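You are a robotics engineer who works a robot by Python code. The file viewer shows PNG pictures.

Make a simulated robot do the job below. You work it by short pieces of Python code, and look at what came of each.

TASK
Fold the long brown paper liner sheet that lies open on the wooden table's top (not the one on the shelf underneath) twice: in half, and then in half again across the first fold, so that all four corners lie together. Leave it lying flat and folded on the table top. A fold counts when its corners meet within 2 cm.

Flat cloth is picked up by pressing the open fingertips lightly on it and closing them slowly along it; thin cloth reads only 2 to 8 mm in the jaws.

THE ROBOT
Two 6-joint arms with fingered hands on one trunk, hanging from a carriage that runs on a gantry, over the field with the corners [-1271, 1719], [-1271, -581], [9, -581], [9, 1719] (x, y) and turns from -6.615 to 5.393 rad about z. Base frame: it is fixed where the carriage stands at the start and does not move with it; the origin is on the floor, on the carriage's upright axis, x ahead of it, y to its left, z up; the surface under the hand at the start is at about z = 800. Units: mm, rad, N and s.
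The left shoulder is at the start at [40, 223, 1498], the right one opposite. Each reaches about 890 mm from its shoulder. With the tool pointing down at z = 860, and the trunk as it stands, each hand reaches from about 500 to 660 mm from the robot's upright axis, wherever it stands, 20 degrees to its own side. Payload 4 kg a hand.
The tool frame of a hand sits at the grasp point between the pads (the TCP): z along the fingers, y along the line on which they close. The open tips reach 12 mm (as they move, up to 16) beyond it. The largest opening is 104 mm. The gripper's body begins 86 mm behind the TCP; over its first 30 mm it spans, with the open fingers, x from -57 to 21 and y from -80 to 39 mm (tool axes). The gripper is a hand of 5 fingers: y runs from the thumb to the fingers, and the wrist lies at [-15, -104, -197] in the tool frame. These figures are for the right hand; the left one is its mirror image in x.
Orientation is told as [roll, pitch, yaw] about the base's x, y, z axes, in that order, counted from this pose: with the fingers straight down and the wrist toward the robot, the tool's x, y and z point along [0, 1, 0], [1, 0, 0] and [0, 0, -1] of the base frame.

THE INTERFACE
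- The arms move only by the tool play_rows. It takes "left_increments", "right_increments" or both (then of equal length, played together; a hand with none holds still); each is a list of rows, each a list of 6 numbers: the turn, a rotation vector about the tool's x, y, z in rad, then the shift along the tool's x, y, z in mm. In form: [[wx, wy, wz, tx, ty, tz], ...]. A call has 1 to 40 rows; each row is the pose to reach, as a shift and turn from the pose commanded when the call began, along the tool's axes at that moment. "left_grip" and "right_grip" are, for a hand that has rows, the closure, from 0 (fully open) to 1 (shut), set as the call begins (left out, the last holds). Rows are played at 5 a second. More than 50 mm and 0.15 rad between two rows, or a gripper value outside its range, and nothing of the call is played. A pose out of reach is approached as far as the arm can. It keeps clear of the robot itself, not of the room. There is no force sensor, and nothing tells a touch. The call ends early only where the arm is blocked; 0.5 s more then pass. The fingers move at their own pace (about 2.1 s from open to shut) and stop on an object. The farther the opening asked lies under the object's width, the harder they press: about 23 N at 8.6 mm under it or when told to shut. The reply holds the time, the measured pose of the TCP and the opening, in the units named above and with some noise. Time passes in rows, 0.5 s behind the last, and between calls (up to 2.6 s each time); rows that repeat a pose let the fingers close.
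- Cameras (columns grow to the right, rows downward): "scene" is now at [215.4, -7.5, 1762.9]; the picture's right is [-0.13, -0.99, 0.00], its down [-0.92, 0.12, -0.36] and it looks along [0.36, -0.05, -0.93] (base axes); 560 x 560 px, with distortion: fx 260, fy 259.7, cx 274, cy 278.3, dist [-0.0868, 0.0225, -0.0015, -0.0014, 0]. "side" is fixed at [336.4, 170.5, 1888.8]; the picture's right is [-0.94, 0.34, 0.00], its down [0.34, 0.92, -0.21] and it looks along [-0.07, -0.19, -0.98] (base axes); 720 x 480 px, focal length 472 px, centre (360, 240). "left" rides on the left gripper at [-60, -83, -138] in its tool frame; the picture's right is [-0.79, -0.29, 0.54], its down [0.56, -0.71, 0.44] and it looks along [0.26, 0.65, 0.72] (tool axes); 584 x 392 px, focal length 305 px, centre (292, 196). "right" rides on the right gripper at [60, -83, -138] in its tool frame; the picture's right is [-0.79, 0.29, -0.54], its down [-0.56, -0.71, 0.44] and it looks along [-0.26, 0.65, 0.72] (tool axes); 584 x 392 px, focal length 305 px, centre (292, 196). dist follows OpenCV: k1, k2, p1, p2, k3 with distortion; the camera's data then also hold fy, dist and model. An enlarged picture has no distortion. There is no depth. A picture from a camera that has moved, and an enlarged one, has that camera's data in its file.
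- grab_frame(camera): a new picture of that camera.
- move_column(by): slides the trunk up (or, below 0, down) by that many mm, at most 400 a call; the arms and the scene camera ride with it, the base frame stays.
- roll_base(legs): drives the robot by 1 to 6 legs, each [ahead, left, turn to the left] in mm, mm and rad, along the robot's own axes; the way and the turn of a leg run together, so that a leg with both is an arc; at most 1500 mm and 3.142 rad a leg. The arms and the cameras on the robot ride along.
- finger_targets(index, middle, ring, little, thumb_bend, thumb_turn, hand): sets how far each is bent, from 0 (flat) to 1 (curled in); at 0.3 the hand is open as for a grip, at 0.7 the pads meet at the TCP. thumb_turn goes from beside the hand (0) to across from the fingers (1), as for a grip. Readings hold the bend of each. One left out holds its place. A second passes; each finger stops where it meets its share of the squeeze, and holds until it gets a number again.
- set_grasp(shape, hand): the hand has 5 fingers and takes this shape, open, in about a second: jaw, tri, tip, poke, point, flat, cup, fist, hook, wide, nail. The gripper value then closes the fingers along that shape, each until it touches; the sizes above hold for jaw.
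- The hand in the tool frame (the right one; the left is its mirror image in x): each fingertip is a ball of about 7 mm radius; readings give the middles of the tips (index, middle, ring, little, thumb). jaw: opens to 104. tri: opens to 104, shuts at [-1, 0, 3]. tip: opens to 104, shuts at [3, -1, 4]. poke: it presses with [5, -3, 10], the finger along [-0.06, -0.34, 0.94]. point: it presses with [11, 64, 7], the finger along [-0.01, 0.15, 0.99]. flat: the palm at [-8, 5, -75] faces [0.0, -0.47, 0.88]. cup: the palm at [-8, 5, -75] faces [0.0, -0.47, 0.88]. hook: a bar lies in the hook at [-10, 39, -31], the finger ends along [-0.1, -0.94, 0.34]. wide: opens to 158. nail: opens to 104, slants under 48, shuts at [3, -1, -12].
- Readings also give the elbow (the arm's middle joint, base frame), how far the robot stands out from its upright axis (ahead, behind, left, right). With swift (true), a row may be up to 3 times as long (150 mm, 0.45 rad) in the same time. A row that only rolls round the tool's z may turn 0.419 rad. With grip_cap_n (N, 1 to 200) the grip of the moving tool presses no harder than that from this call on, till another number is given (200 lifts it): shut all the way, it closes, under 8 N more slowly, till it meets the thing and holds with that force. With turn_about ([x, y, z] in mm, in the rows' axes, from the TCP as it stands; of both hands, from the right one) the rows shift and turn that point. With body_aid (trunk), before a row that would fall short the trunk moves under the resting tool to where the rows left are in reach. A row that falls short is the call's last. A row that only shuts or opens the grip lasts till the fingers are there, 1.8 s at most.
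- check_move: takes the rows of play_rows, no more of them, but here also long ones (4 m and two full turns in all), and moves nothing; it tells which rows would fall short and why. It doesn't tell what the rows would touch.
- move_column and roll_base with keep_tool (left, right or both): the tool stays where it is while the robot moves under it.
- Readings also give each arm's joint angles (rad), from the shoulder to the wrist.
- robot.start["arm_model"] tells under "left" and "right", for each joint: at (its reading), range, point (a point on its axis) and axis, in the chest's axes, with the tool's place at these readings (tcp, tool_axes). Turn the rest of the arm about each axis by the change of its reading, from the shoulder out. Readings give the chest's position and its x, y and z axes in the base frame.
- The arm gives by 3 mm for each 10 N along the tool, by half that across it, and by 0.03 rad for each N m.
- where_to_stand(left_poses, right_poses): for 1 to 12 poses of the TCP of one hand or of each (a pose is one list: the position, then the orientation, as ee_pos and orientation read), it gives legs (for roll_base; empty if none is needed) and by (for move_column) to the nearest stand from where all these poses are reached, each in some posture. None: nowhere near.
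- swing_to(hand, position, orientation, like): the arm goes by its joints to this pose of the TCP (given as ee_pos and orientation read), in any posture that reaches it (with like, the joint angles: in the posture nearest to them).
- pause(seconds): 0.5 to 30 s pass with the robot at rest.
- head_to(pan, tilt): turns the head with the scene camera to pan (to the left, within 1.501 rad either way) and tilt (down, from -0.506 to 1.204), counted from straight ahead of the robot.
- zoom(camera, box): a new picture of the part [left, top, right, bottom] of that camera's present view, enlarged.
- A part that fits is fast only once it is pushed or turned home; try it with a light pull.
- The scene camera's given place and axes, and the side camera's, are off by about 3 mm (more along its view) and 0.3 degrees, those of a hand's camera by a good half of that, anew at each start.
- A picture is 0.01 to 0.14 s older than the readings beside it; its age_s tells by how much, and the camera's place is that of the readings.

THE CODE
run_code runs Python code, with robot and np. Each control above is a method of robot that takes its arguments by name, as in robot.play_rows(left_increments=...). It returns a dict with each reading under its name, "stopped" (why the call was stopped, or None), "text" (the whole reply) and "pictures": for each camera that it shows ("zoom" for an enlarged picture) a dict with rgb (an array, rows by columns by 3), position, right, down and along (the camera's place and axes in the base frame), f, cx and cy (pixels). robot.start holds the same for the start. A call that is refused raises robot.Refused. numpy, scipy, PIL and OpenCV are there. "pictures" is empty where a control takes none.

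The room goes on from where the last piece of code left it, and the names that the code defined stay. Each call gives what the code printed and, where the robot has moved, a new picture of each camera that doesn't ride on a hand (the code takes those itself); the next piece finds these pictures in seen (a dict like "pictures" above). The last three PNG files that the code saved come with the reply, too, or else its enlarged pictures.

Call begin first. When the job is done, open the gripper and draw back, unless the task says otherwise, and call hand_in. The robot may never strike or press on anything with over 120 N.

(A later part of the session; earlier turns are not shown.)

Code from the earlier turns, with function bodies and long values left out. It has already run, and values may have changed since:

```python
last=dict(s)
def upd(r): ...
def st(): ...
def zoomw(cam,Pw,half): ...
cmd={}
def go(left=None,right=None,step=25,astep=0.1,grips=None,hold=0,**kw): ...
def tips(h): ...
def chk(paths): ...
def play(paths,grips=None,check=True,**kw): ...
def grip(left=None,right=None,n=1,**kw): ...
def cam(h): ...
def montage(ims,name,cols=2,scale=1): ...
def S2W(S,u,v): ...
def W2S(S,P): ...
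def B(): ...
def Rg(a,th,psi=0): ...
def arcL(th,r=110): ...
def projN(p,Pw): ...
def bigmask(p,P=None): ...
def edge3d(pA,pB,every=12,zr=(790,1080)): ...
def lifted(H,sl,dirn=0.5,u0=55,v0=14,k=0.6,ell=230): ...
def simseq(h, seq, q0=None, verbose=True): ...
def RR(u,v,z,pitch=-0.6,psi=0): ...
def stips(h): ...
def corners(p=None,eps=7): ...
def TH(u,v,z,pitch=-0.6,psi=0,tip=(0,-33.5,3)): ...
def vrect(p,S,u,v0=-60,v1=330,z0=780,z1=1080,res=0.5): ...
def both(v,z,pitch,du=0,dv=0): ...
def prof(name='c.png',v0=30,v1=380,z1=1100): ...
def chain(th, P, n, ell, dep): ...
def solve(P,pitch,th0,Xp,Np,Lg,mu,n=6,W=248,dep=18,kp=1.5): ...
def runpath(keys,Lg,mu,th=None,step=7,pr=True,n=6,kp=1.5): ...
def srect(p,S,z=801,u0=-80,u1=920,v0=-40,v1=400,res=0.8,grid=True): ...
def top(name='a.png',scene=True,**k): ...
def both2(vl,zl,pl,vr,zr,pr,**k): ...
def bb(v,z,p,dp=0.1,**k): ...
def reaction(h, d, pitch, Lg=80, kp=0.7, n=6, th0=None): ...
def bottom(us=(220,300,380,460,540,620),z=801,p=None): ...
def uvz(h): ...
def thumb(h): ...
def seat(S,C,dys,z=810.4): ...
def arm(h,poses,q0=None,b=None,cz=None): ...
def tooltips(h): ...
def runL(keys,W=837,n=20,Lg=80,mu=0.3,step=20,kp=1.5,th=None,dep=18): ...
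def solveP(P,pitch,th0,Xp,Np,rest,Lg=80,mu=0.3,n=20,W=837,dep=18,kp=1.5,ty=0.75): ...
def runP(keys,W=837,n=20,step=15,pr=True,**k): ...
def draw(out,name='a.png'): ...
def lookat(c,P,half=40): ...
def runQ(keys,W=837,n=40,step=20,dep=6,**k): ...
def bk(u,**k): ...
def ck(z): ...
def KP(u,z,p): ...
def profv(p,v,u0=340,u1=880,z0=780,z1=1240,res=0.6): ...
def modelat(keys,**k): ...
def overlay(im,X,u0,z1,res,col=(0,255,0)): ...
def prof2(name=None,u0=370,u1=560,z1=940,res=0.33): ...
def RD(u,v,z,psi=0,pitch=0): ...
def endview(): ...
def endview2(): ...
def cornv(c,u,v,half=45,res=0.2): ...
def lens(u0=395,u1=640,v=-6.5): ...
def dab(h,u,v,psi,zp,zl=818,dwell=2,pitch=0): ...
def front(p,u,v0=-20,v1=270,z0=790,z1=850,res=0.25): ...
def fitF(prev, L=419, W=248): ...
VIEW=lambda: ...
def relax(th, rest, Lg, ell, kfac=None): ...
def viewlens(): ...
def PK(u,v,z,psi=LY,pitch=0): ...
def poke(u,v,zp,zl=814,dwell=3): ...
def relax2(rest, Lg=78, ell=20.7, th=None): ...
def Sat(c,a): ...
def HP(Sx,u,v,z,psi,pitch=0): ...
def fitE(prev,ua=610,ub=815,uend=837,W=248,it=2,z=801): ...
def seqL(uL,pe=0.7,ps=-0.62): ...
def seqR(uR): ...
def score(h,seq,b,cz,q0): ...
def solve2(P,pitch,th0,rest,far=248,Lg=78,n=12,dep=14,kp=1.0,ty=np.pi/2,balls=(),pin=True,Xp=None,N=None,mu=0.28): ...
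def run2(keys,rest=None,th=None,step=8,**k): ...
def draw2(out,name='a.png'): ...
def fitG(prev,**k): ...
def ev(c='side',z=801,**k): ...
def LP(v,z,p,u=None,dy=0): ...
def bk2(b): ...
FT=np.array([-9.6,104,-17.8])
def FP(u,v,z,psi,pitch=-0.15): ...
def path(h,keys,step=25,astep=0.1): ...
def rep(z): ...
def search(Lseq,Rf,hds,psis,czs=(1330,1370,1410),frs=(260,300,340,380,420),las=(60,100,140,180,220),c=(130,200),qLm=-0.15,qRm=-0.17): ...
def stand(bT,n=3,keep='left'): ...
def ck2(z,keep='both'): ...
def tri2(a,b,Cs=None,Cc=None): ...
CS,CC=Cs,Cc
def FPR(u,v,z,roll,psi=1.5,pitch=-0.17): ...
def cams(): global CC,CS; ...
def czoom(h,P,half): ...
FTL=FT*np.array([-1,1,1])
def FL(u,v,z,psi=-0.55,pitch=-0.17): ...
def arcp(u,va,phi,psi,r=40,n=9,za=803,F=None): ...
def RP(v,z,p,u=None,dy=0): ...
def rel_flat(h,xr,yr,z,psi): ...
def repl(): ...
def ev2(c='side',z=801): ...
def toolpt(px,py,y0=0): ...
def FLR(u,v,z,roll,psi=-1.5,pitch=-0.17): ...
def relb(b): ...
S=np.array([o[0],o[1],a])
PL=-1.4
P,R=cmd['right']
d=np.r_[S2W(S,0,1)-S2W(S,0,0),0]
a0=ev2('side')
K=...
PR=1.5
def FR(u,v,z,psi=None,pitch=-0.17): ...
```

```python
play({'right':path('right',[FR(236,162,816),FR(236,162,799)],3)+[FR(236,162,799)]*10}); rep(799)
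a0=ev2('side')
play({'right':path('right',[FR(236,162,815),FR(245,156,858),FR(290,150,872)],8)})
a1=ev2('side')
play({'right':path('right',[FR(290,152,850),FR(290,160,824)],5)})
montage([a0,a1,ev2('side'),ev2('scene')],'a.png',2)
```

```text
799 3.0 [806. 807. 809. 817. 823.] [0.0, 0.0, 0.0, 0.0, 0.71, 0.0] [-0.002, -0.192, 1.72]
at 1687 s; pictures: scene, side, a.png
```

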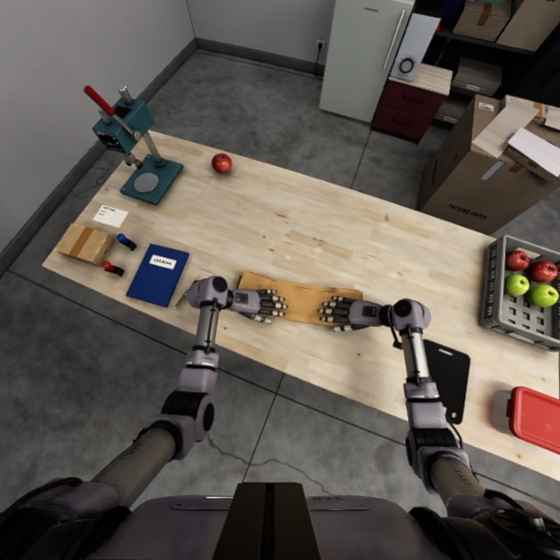

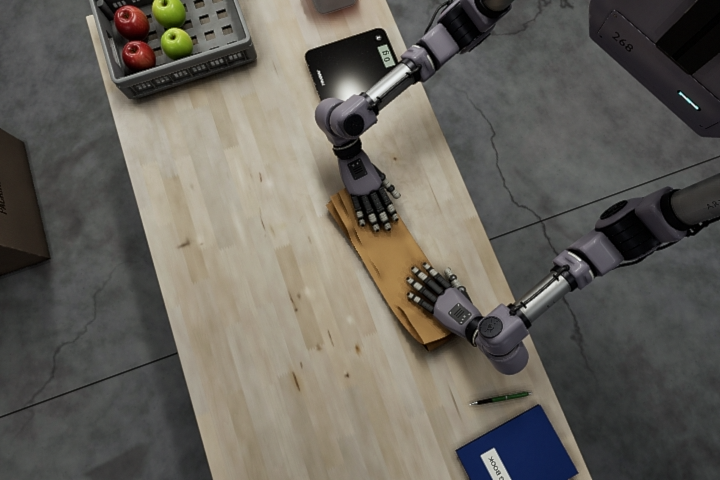

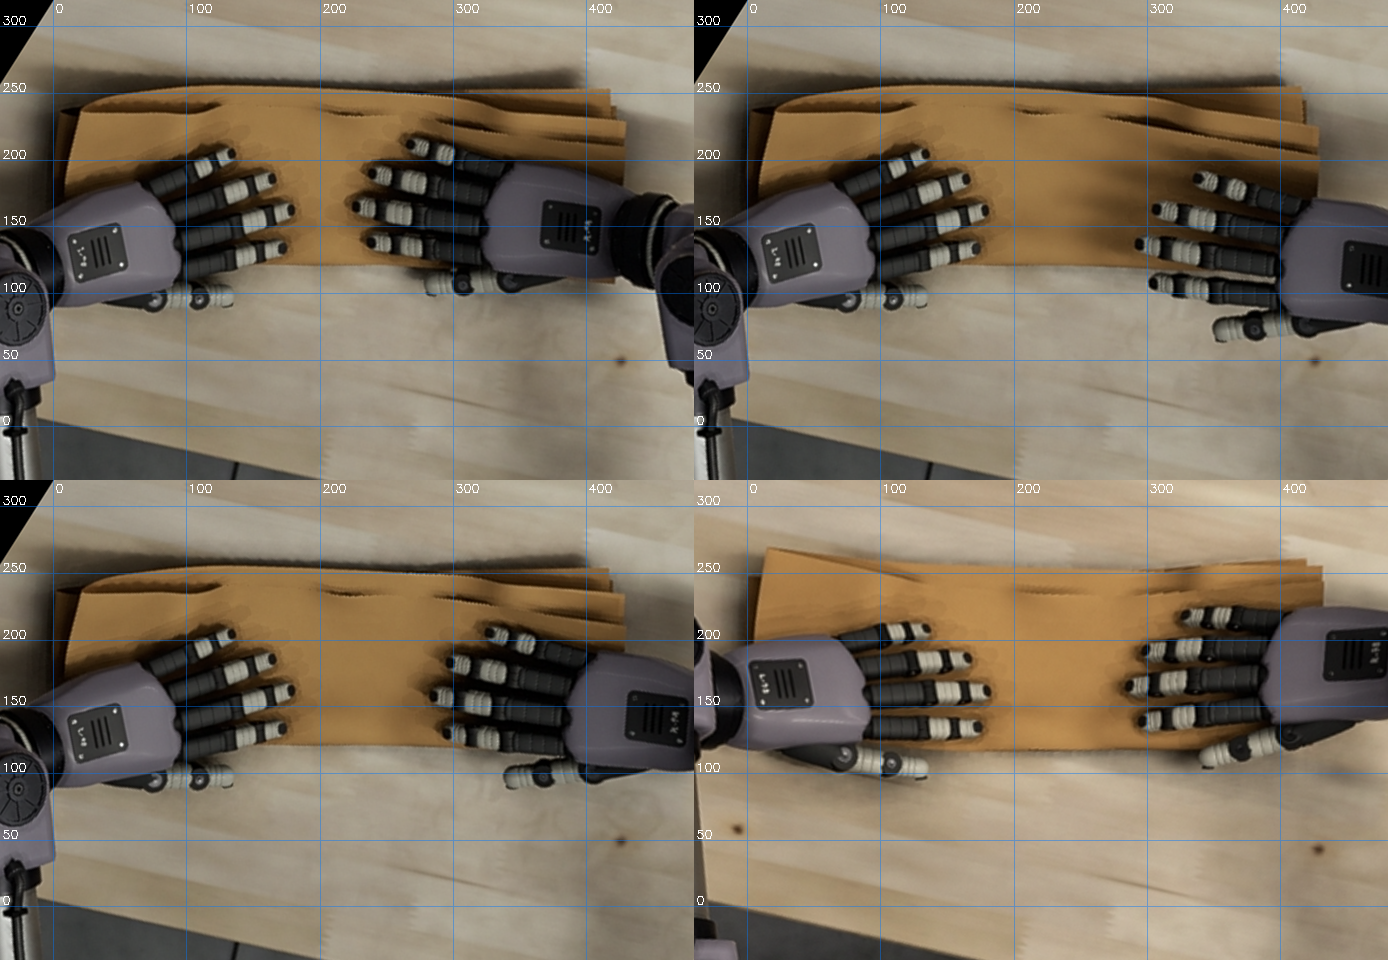

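```python
play({'right':path('right',[FR(292,156,850),FR(330,150,890),FR(372,150,890)],10)})
r0=cam('right'); a0=ev2('side')
play({'right':path('right',[FR(372,152,862),FR(372,166,832)],5)})
a1=ev2('side')
play({'right':path('right',[FR(372,178,824)],3)})
z1=zoomw('side',np.r_[S2W(S,380,220),810],45)
montage([a0,r0,a1,ev2('side'),z1,cam('right')],'a.png',2)
```

```text
at 1695 s; pictures: scene, side, a.png
```

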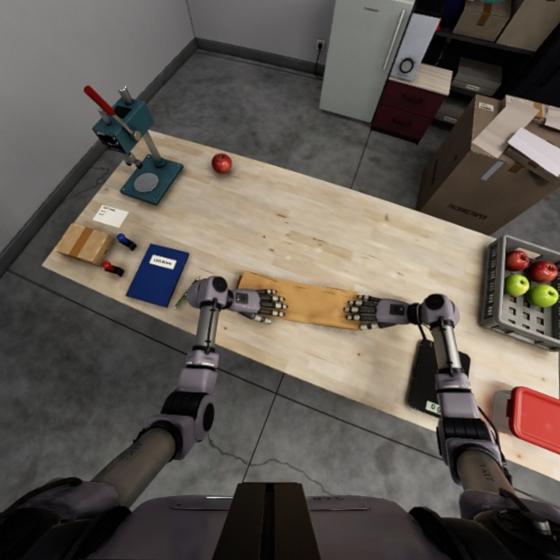

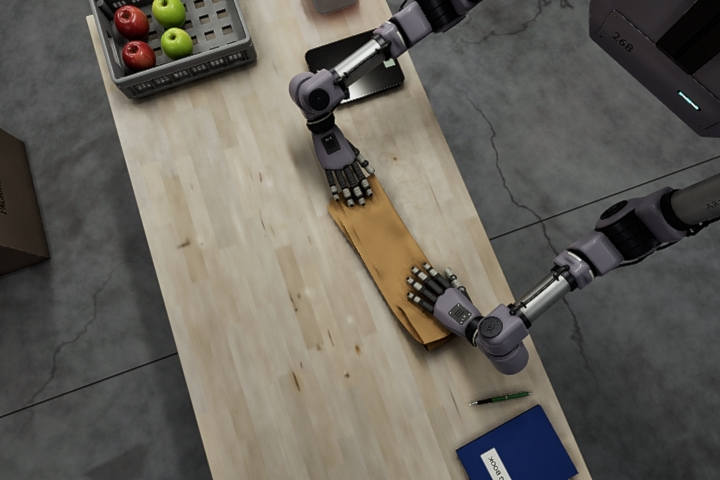

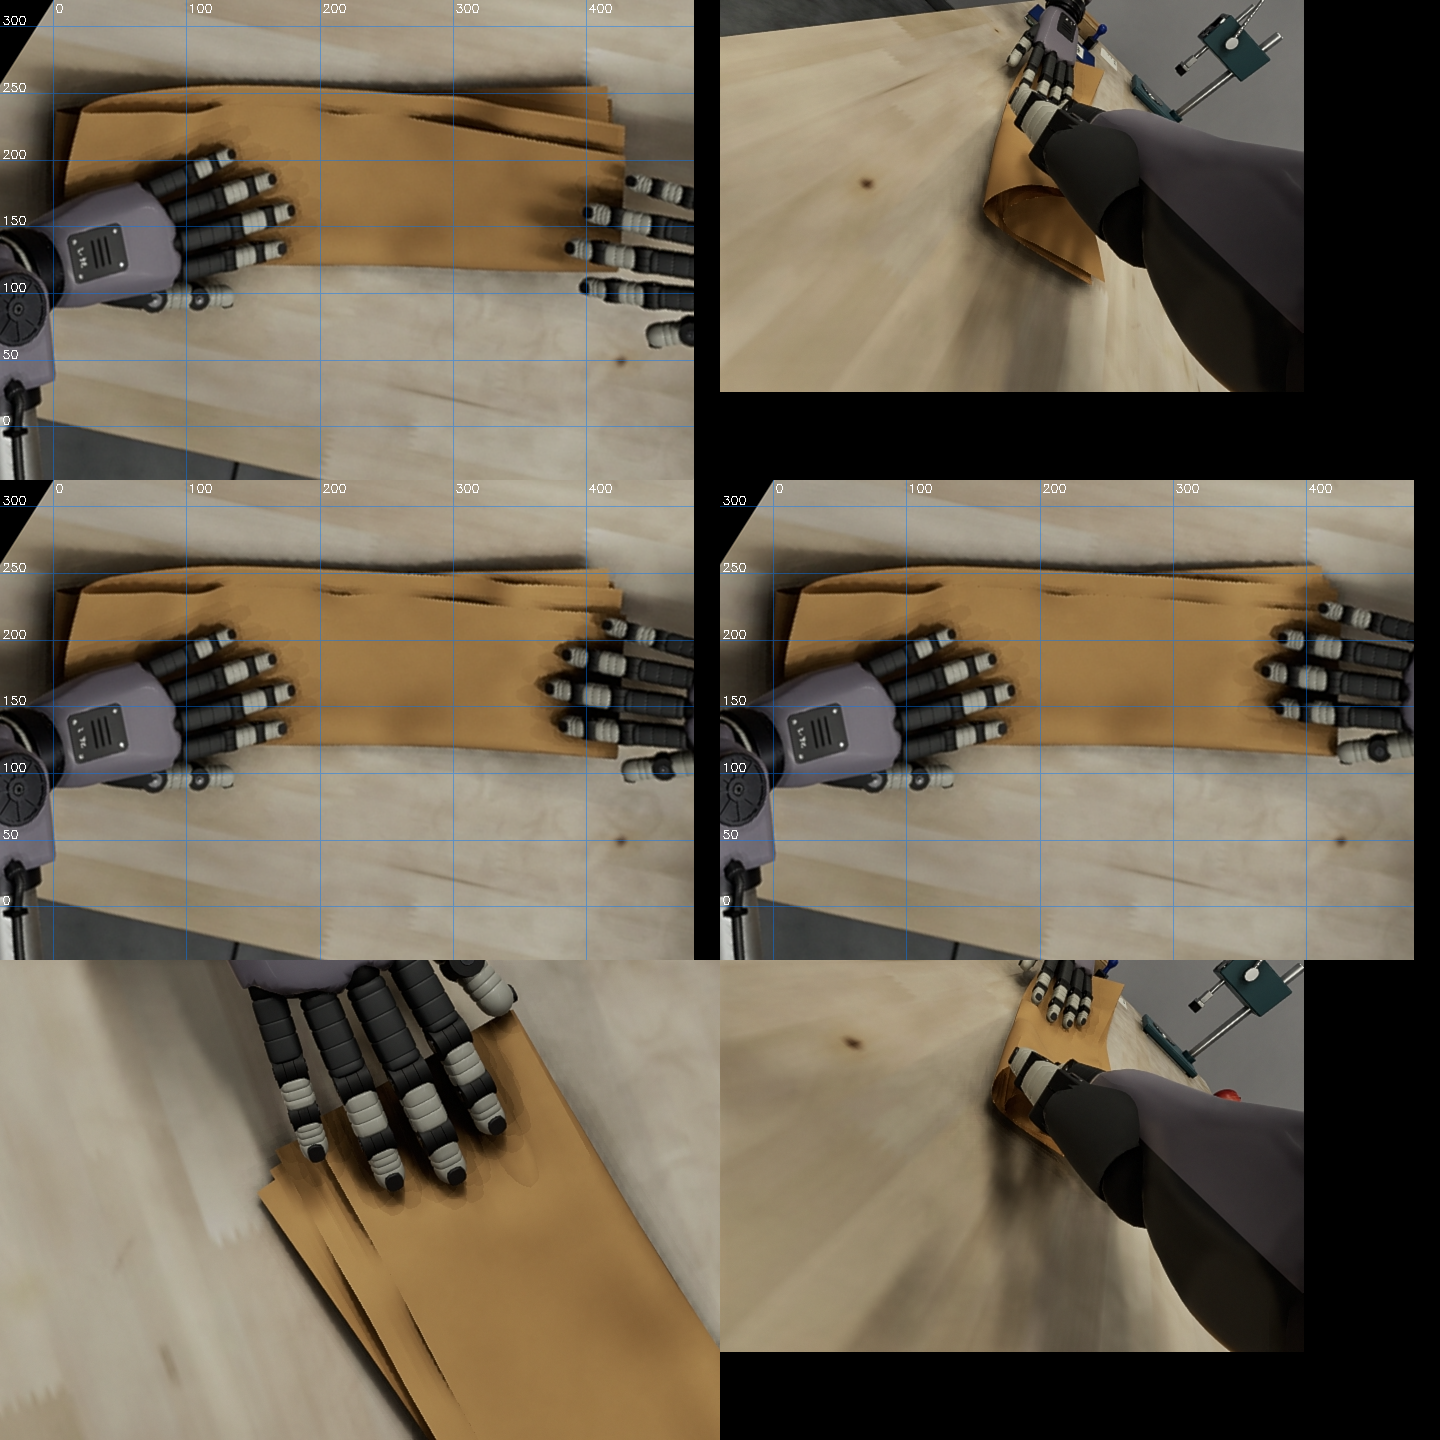

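```python
st()
a=ev2('side'); b=ev2('scene')
montage([a,b],'a.png',cols=2)
montage([cam('left'),cam('right')],'b.png',cols=2,scale=1.4)
montage([robot.grab_frame(camera='side')['pictures']['side'],robot.grab_frame(camera='scene')['pictures']['scene']],'c.png',cols=2)
print(stips('left'),stips('right'))
```

```text
left [114.9, 151.3, 767.9] [0.002, -0.181, -1.177] w 37.4 q [0.211, -0.138, 0.0, 1.251, 0.696, -1.456, -1.607]
right [227.4, -227.9, 789.7] [0.0, -0.17, 1.715] w 0.0 q [0.056, 0.483, 0.0, 1.37, 1.311, -1.389, -1.566]
base [-262.5, -63.7, 0.379] chest [-261.4, -64.6, 1378.0] t 1694.5
[[170.0, 134.0, 811.0], [176.0, 161.0, 808.0], [162.0, 184.0, 810.0], [133.0, 203.0, 817.0], [131.0, 102.0, 824.0]] [[380.0, 153.0, 831.0], [372.0, 179.0, 826.0], [383.0, 203.0, 830.0], [409.0, 225.0, 838.0], [420.0, 124.0, 846.0]]
at 1695 s; pictures: a.png, b.png, c.png
```

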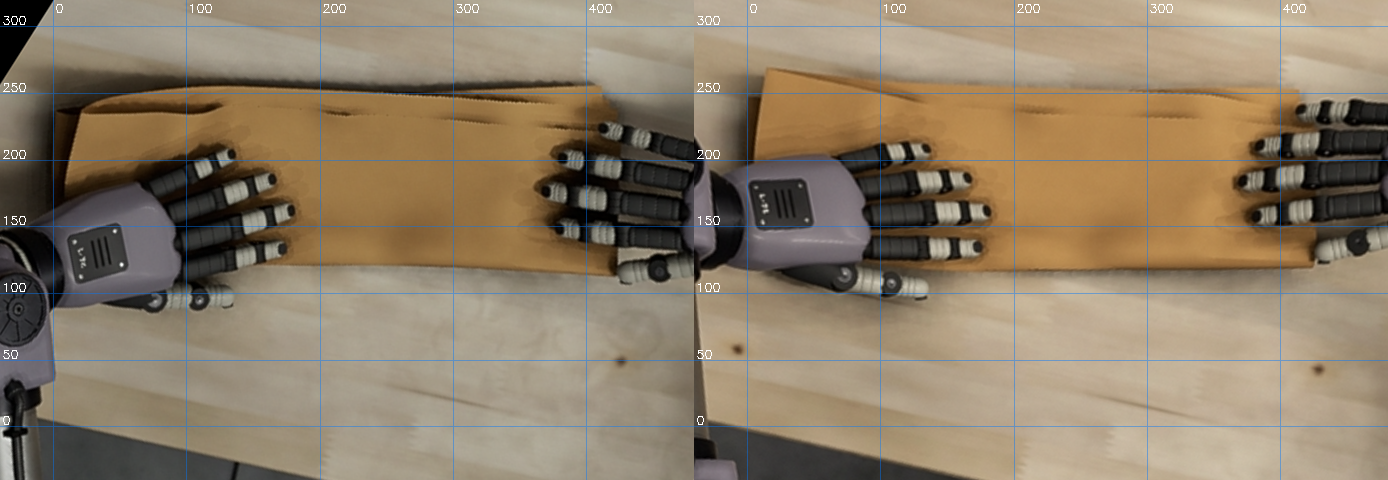

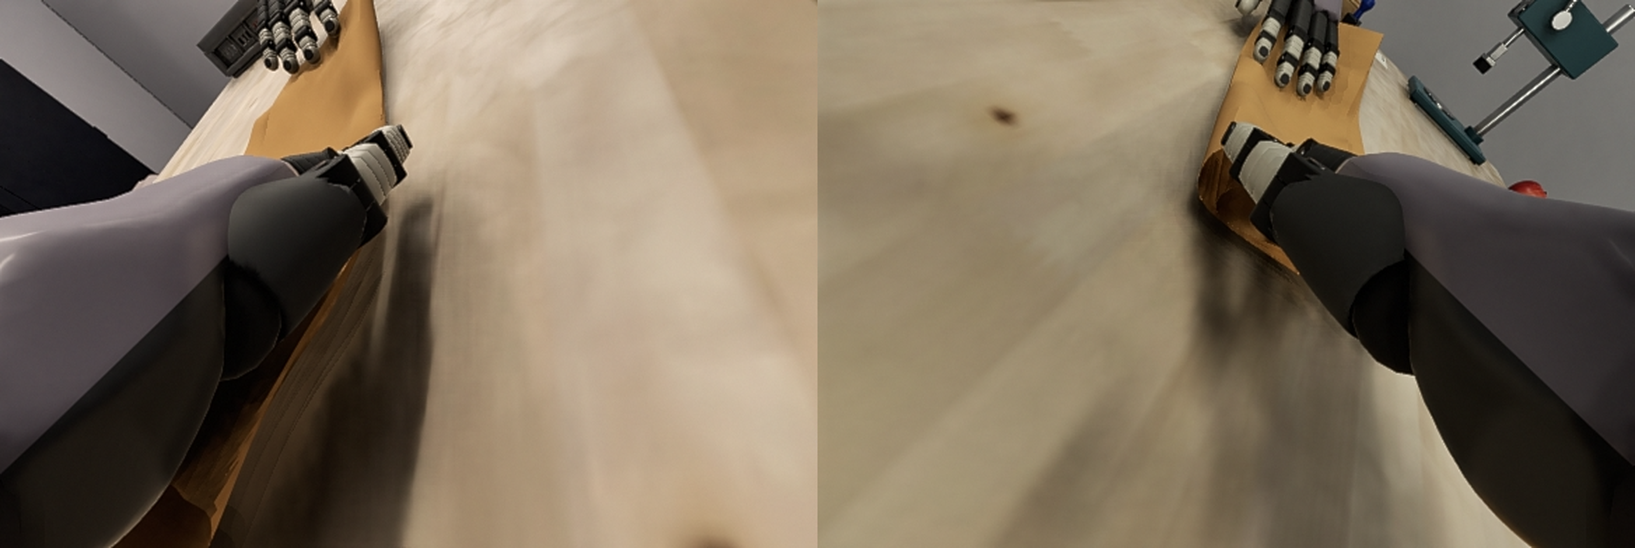

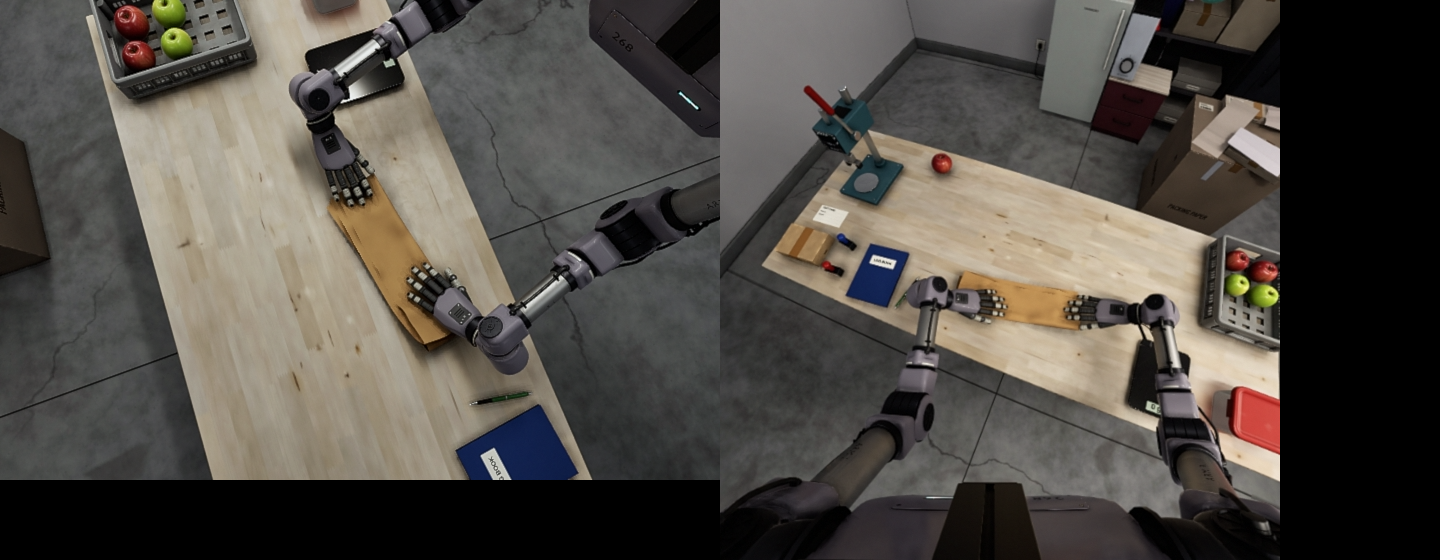

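```python
go(right=FR(372,178,900),step=10)
go(left=FL(175,160,830,PL),step=6)
go(left=FL(175,160,900,PL),step=15)
go(left=FL(-5,245,910,-1.1,-0.3),right=FP(450,200,930,1.4,-0.17),step=25)
a=ev2('side'); b=ev2('scene')
montage([a,b],'a.png',cols=2)
pl_=czoom('left',np.r_[S2W(S,10,185),825],150); pr_=czoom('right',np.r_[S2W(S,410,185),825],150)
montage([pl_,pr_],'b.png',cols=2)
montage([cam('left'),cam('right')],'c.png',cols=2,scale=1.4)
for p in (pl_,pr_): print(np.round(W2S(S,p['position'])),p['position'][2],p['rgb'].shape)
```

```text
[-167.   84.] 970.4 (392, 584, 3)
[642.  97.] 1016.9 (392, 584, 3)
at 1702 s; pictures: scene, side, a.png, b.png, c.png
```

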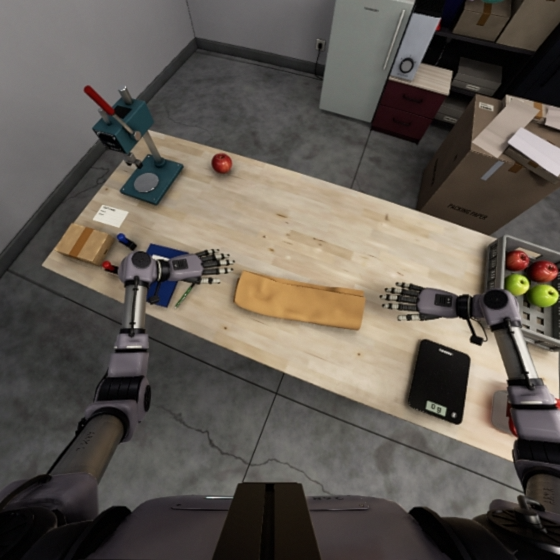

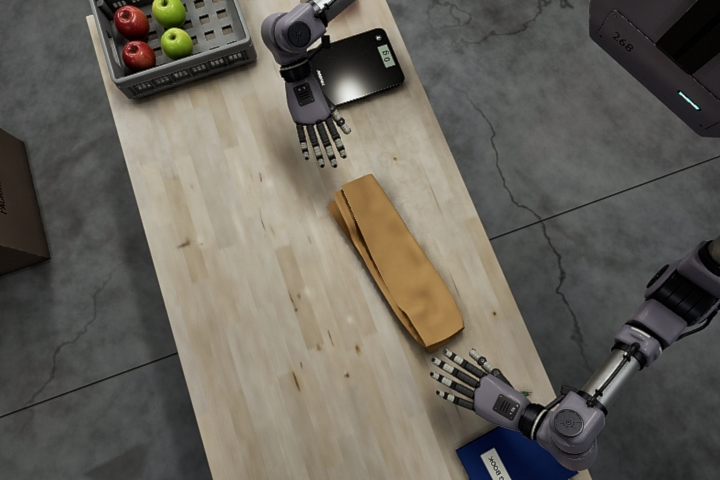

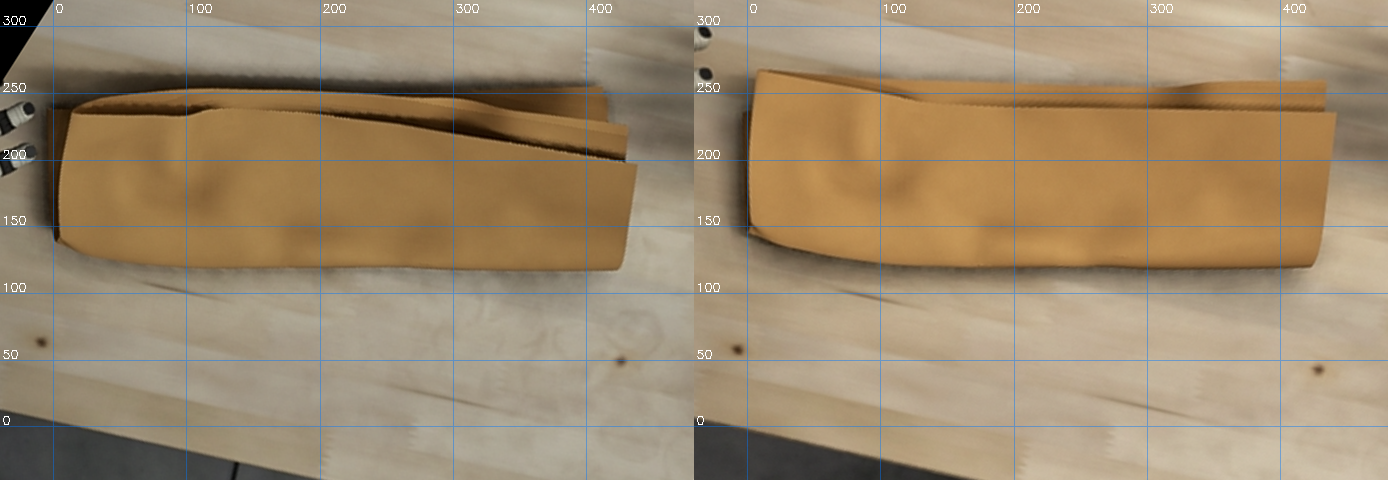

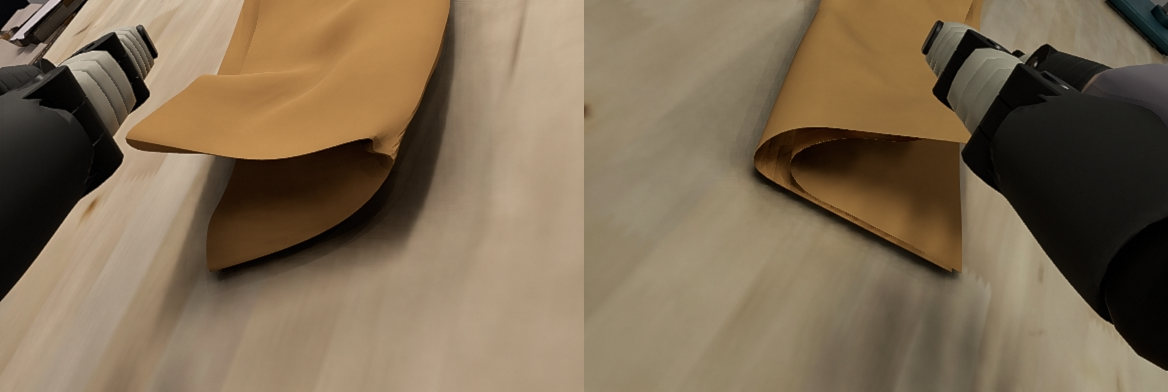

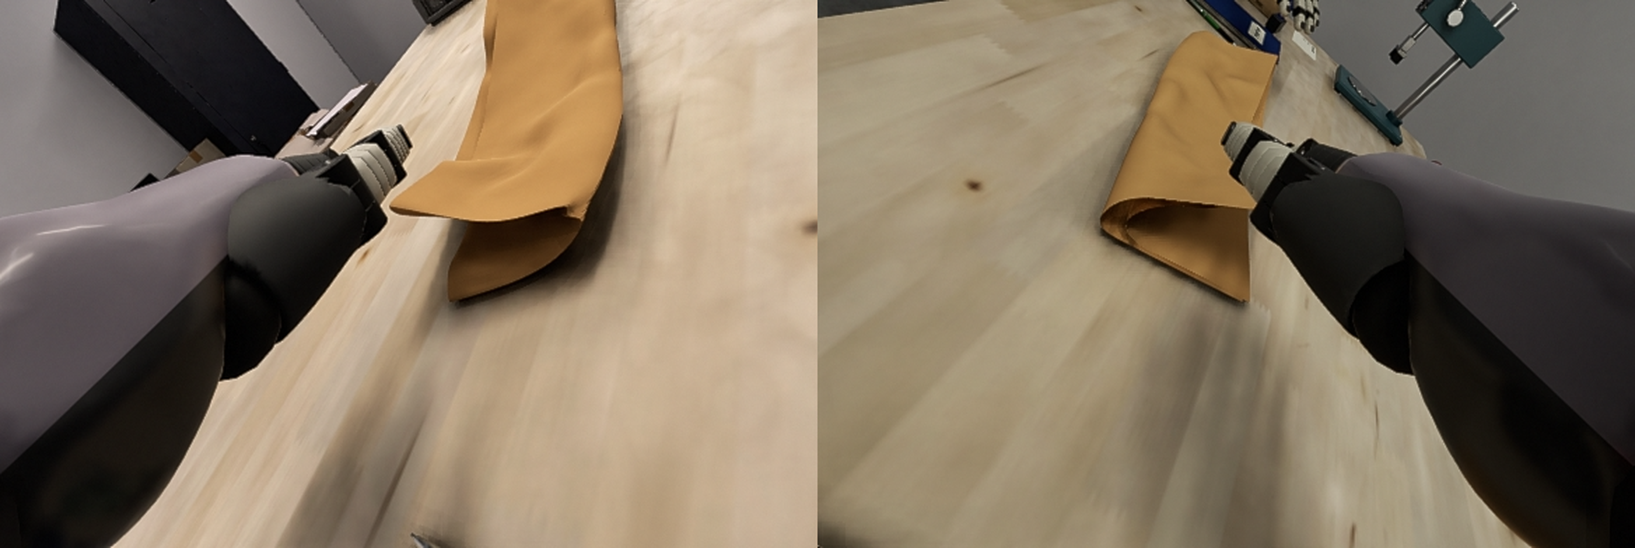

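```python
fl_=front(pl_,0,90,280,790,900,0.25); fr_=front(pr_,418,90,280,790,900,0.25)
montage([fl_,fr_],'a.png',cols=2)
cams()
print(CS,CC)
for n,(s_,c_) in dict(Lcorner=((14,236),(7,268)),vertex=((4,140),(1,146)),Rout=((437,197),(442,235)),Rin=((431,226),(434,259)),mid_out=((200,236),(200,241)),mid_in=((200,251),(200,256))).items(): print(n,tri2(s_,c_))
```

```text
[ 105.858  353.323 1888.8  ] [ 173.57   -68.041 1643.2  ]
Lcorner [ 19.4 242.8 864.    0.2]
vertex [  4.6 142.6 815.    1.5]
Rout [416.  207.8 876.5   3.9]
Rin [412.6 233.6 866.5   2.3]
mid_out [199.4 237.1 811.5   0.6]
mid_in [199.4 252.  811.5   0.6]
at 1702 s; pictures: a.png
```

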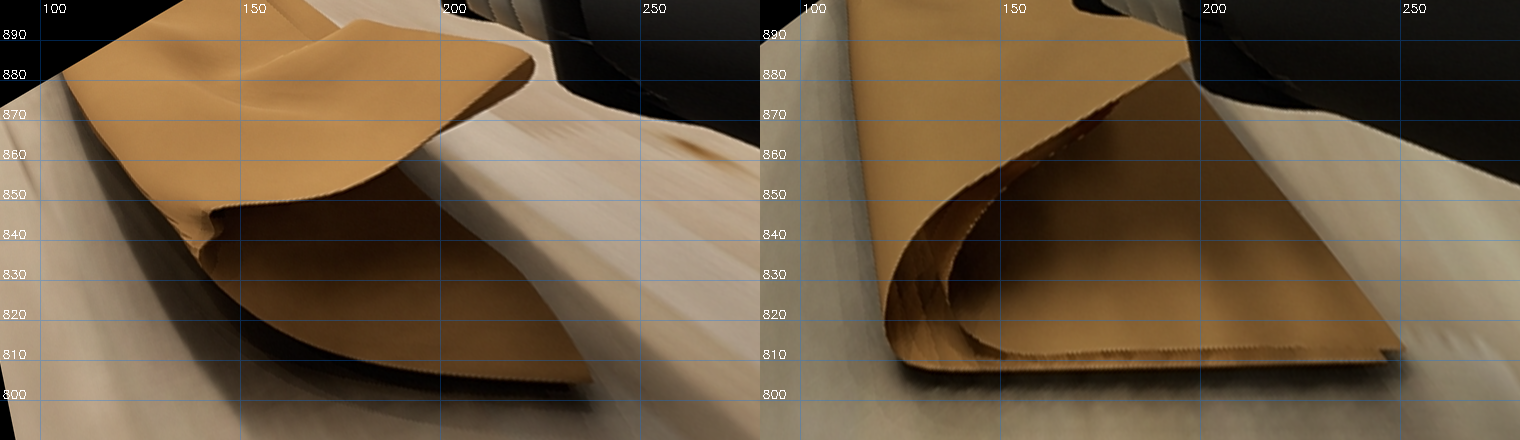

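```python
print(last['right_bend'],stips('right'))
upd(robot.finger_targets(index=0.2,hand='right'))
print(last['right_bend'],stips('right'))
print(last['text'])
print(FT,FTL)
print(tooltips('right'))
```

```text
[0.0, 0.0, 0.0, 0.0, 0.7, 0.0] [[457.0, 174.0, 936.0], [451.0, 200.0, 932.0], [465.0, 224.0, 935.0], [492.0, 243.0, 943.0], [494.0, 141.0, 951.0]]
[0.17, 0.0, 0.0, 0.0, 0.7, 0.0] [[475.0, 173.0, 914.0], [451.0, 200.0, 932.0], [465.0, 224.0, 935.0], [492.0, 243.0, 943.0], [494.0, 141.0, 951.0]]
clock: 1703.3
left_ee_pos: [139.7, 323.8, 862.2]
left_orientation: [0.0, -0.301, -0.878]
left_gripper_width: 37.3
left_shape: fingers
left_bend: [0.0, 0.0, 0.0, 0.01, 0.7, 0.0]
left_fingertips: [[-15.0, 97.0, -24.8], [9.4, 106.0, -19.6], [34.9, 97.0, -23.9], [59.6, 75.1, -35.8], [-39.8, 57.4, -46.7]]
left_joint angles: [0.305, 0.248, 0.0, 1.356, 1.154, -1.417, -1.335]
left_elbow: [-217.4, 281.9, 1070.2]
right_ee_pos: [255.5, -300.5, 895.0]
right_orientation: [0.0, -0.17, 1.615]
right_gripper_width: 38.5
right_shape: fingers
right_bend: [0.17, 0.0, 0.0, 0.0, 0.7, 0.0]
right_fingertips: [[13.1, 74.4, -6.2], [-10.0, 105.6, -19.2], [-35.5, 96.6, -24.2], [-58.9, 74.5, -36.0], [41.0, 57.3, -46.8]]
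right_joint angles: [-0.056, 0.845, 0.0, 1.593, 1.637, -1.292, -1.356]
right_elbow: [-28.7, -490.1, 1146.9]
trunk travel left (down, up): [-552.0, 248.0]
robot x, y, heading: [-262.5, -63.7, 0.379]
stands out: [600.0, 94.0, 423.0, 596.0]
chest position: [-261.4, -66.4, 1377.7]
chest axes: [[0.9298, 0.3682, 0.0], [-0.3682, 0.9298, 0.0], [0.0, 0.0, 1.0]]
head pan, tilt: [0.0, 1.201]
[ -9.6 104.  -17.8] [  9.6 104.  -17.8]
[[ 13.1  74.4  -6.2]
 [-10.  105.6 -19.2]
 [-35.5  96.6 -24.2]
 [-58.9  74.5 -36. ]
 [ 41.   57.3 -46.8]]
at 1703 s; pictures: scene, side
```

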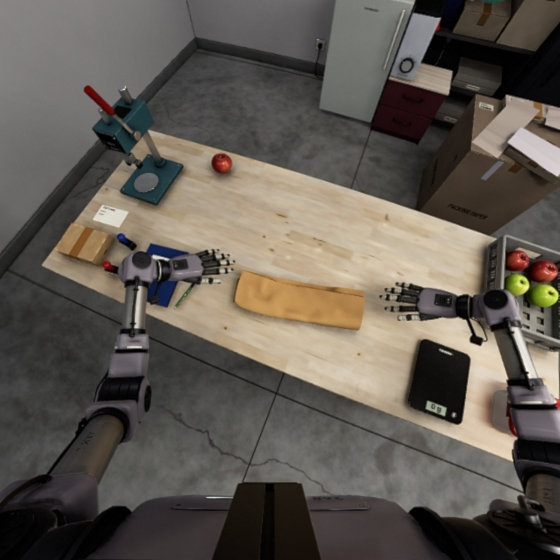

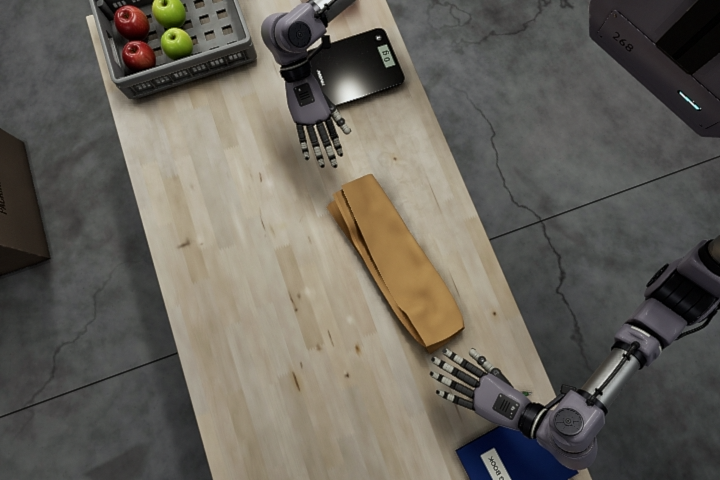

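```python
upd(robot.finger_targets(index=0.2,hand='left'))
ITR=tooltips('right')[0]; ITL=tooltips('left')[0]; print(ITR,ITL)
def IR(u,v,z,psi=1.5,pitch=-0.17):
    P,R=RR(u,v,z,pitch,psi); return (P-R@ITR,R)
def IL(u,v,z,psi=-1.4,pitch=-0.17):
    P,R=RR(u,v,z,pitch,psi); return (P-R@ITL,R)
def itip(h):
    t=tips(h)[0]; return np.round(np.r_[W2S(S,t),t[2]],1)
def ri(): print('L',itip('left'),round(last['left_ee_pos'][2]-cmd['left'][0][2],1),last['left_bend'][0],'R',itip('right'),round(last['right_ee_pos'][2]-cmd['right'][0][2],1),last['right_bend'][0])
print(chk({'left':path('left',[IL(150,138,900),IL(150,138,800)])}),chk({'right':path('right',[IR(250,138,900),IR(250,138,800)])}))
go(left=IL(150,138,900),right=IR(250,138,910))
go(left=IL(150,138,830),step=15)
for z in (815,808,804,801):
    go(left=IL(150,138,z),step=5); ri()
a=ev2('side'); b=ev2('scene')
montage([a,b],'a.png',cols=2)
montage([cam('left'),cam('right')],'c.png',cols=2,scale=1.4)
```

```text
[11.6 73.  -4.5] [-12.2  72.6  -4.4]
[] []
L [151.1 136.4 815.5] 0.4 0.19 R [250.  138.3 910. ] -0.0 0.2
L [149.7 137.8 809.7] 1.4 0.19 R [249.7 138.4 910. ] -0.0 0.2
L [151.2 137.  808.3] 2.6 0.18 R [248.5 138.9 910.7] 0.7 0.2
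L [151.5 137.8 808.9] 4.4 0.17 R [248.1 139.1 910.8] 0.8 0.2
at 1712 s; pictures: scene, side, a.png, c.png
```

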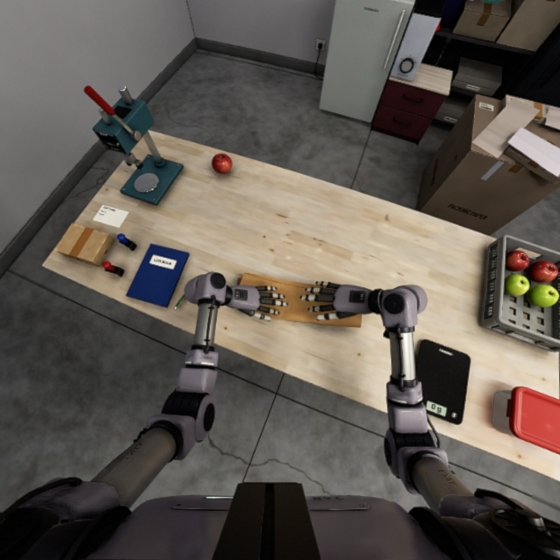

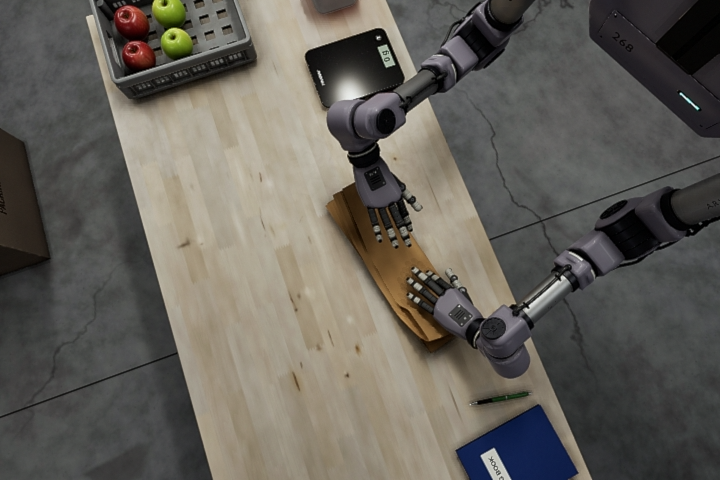

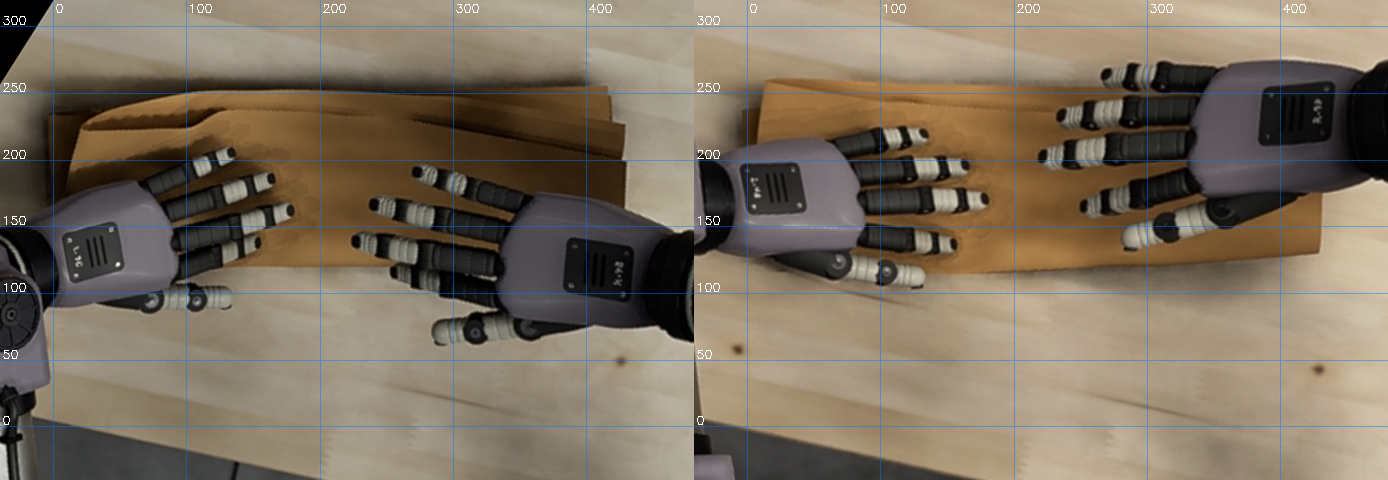

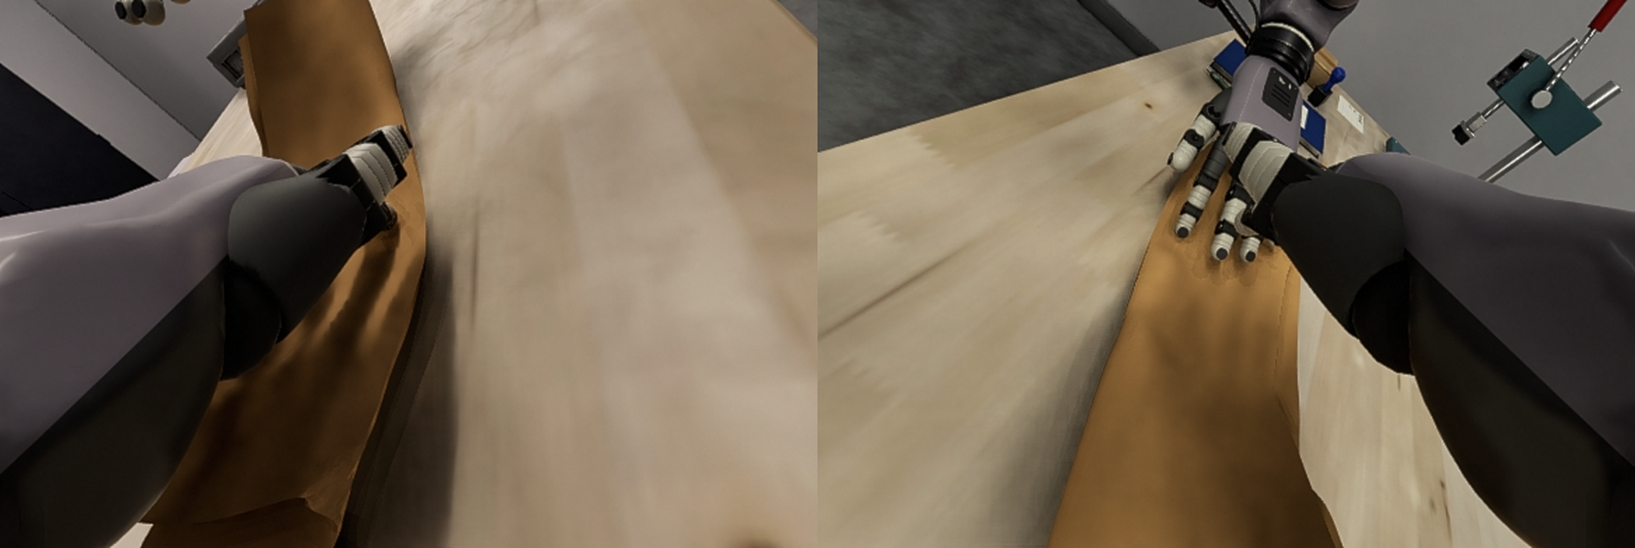

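```python
go(right=IR(250,132,845),step=12)
go(right=IR(250,132,828),step=5); ri()
go(right=IR(250,138,812),step=3); ri()
go(right=IR(250,139,804),step=3,hold=2); ri()
a=ev2('side'); b=ev2('scene')
montage([a,b],'a.png',cols=2)
montage([cam('left'),cam('right')],'c.png',cols=2,scale=1.4)
```

```text
L [151.8 137.8 808.7] 4.1 0.17 R [250.5 132.4 828.5] 0.5 0.2
L [151.8 137.7 808.7] 4.1 0.17 R [251.5 136.7 812.3] 1.1 0.19
L [153.9 136.9 809.4] 4.8 0.17 R [251.5 138.  808.3] 2.6 0.18
at 1719 s; pictures: scene, side, a.png, c.png
```

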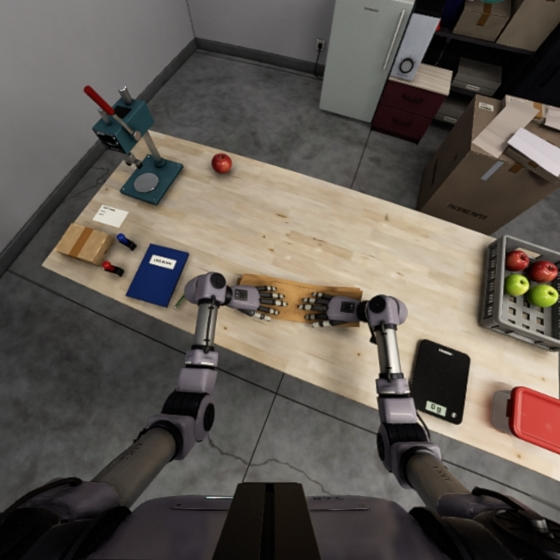

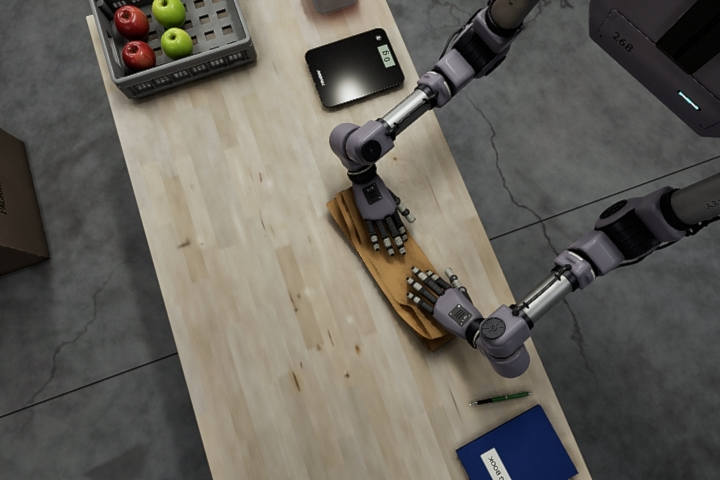

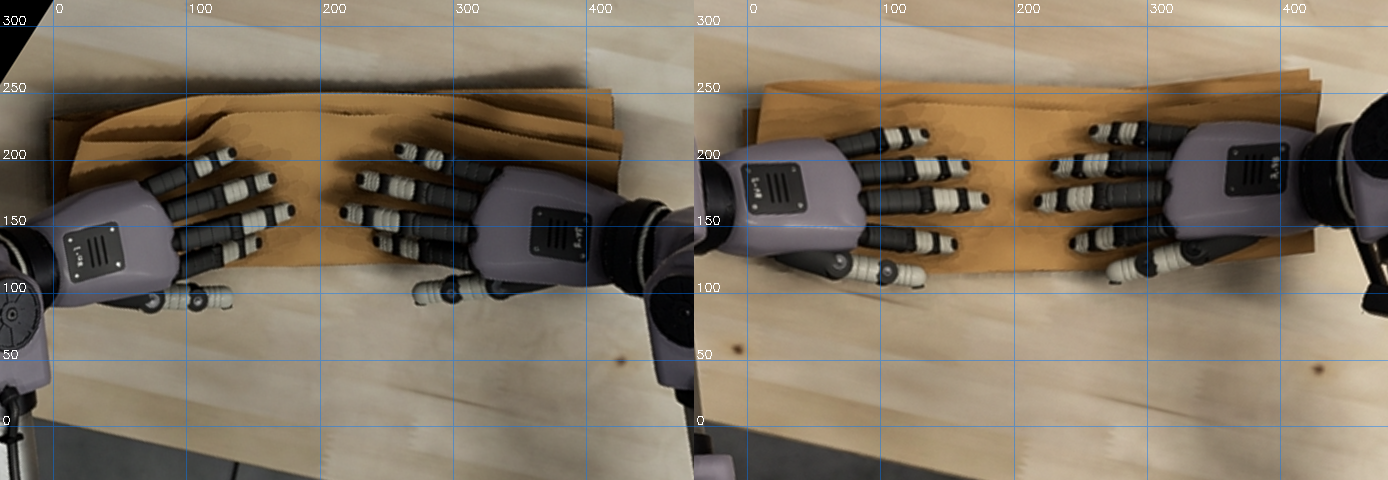

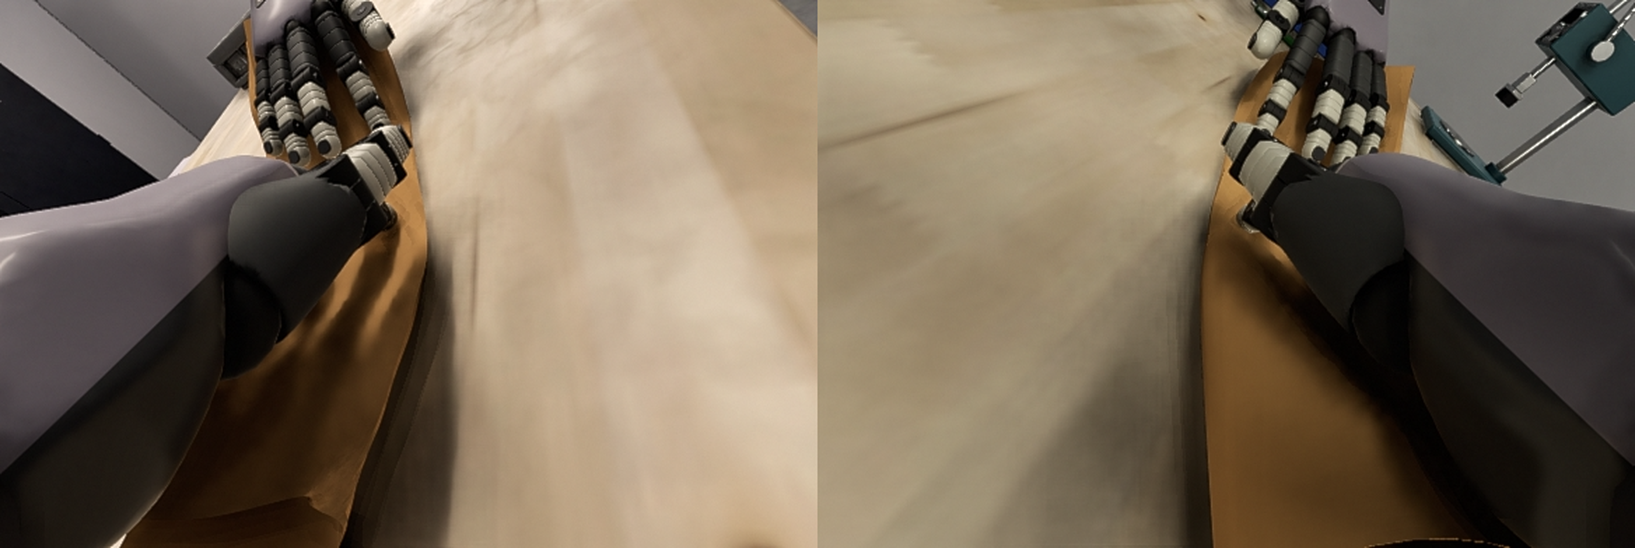

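```python
go(right=IR(250,139,806.5),step=3)
go(right=IR(280,139,806.5),step=3); ri()
a1=ev2('side')
go(right=IR(310,139,806.5),step=3); ri()
a=ev2('side'); b=ev2('scene')
montage([a1,a,b],'a.png',cols=2)
montage([cam('left'),cam('right')],'c.png',cols=2,scale=1.4)
```

```text
L [155.3 136.7 807. ] 1.4 0.15 R [277.4 139.6 809.2] 0.3 0.16
L [155.  136.7 806.7] 1.3 0.15 R [306.1 138.3 810.3] 0.8 0.15
at 1725 s; pictures: scene, side, a.png, c.png
```

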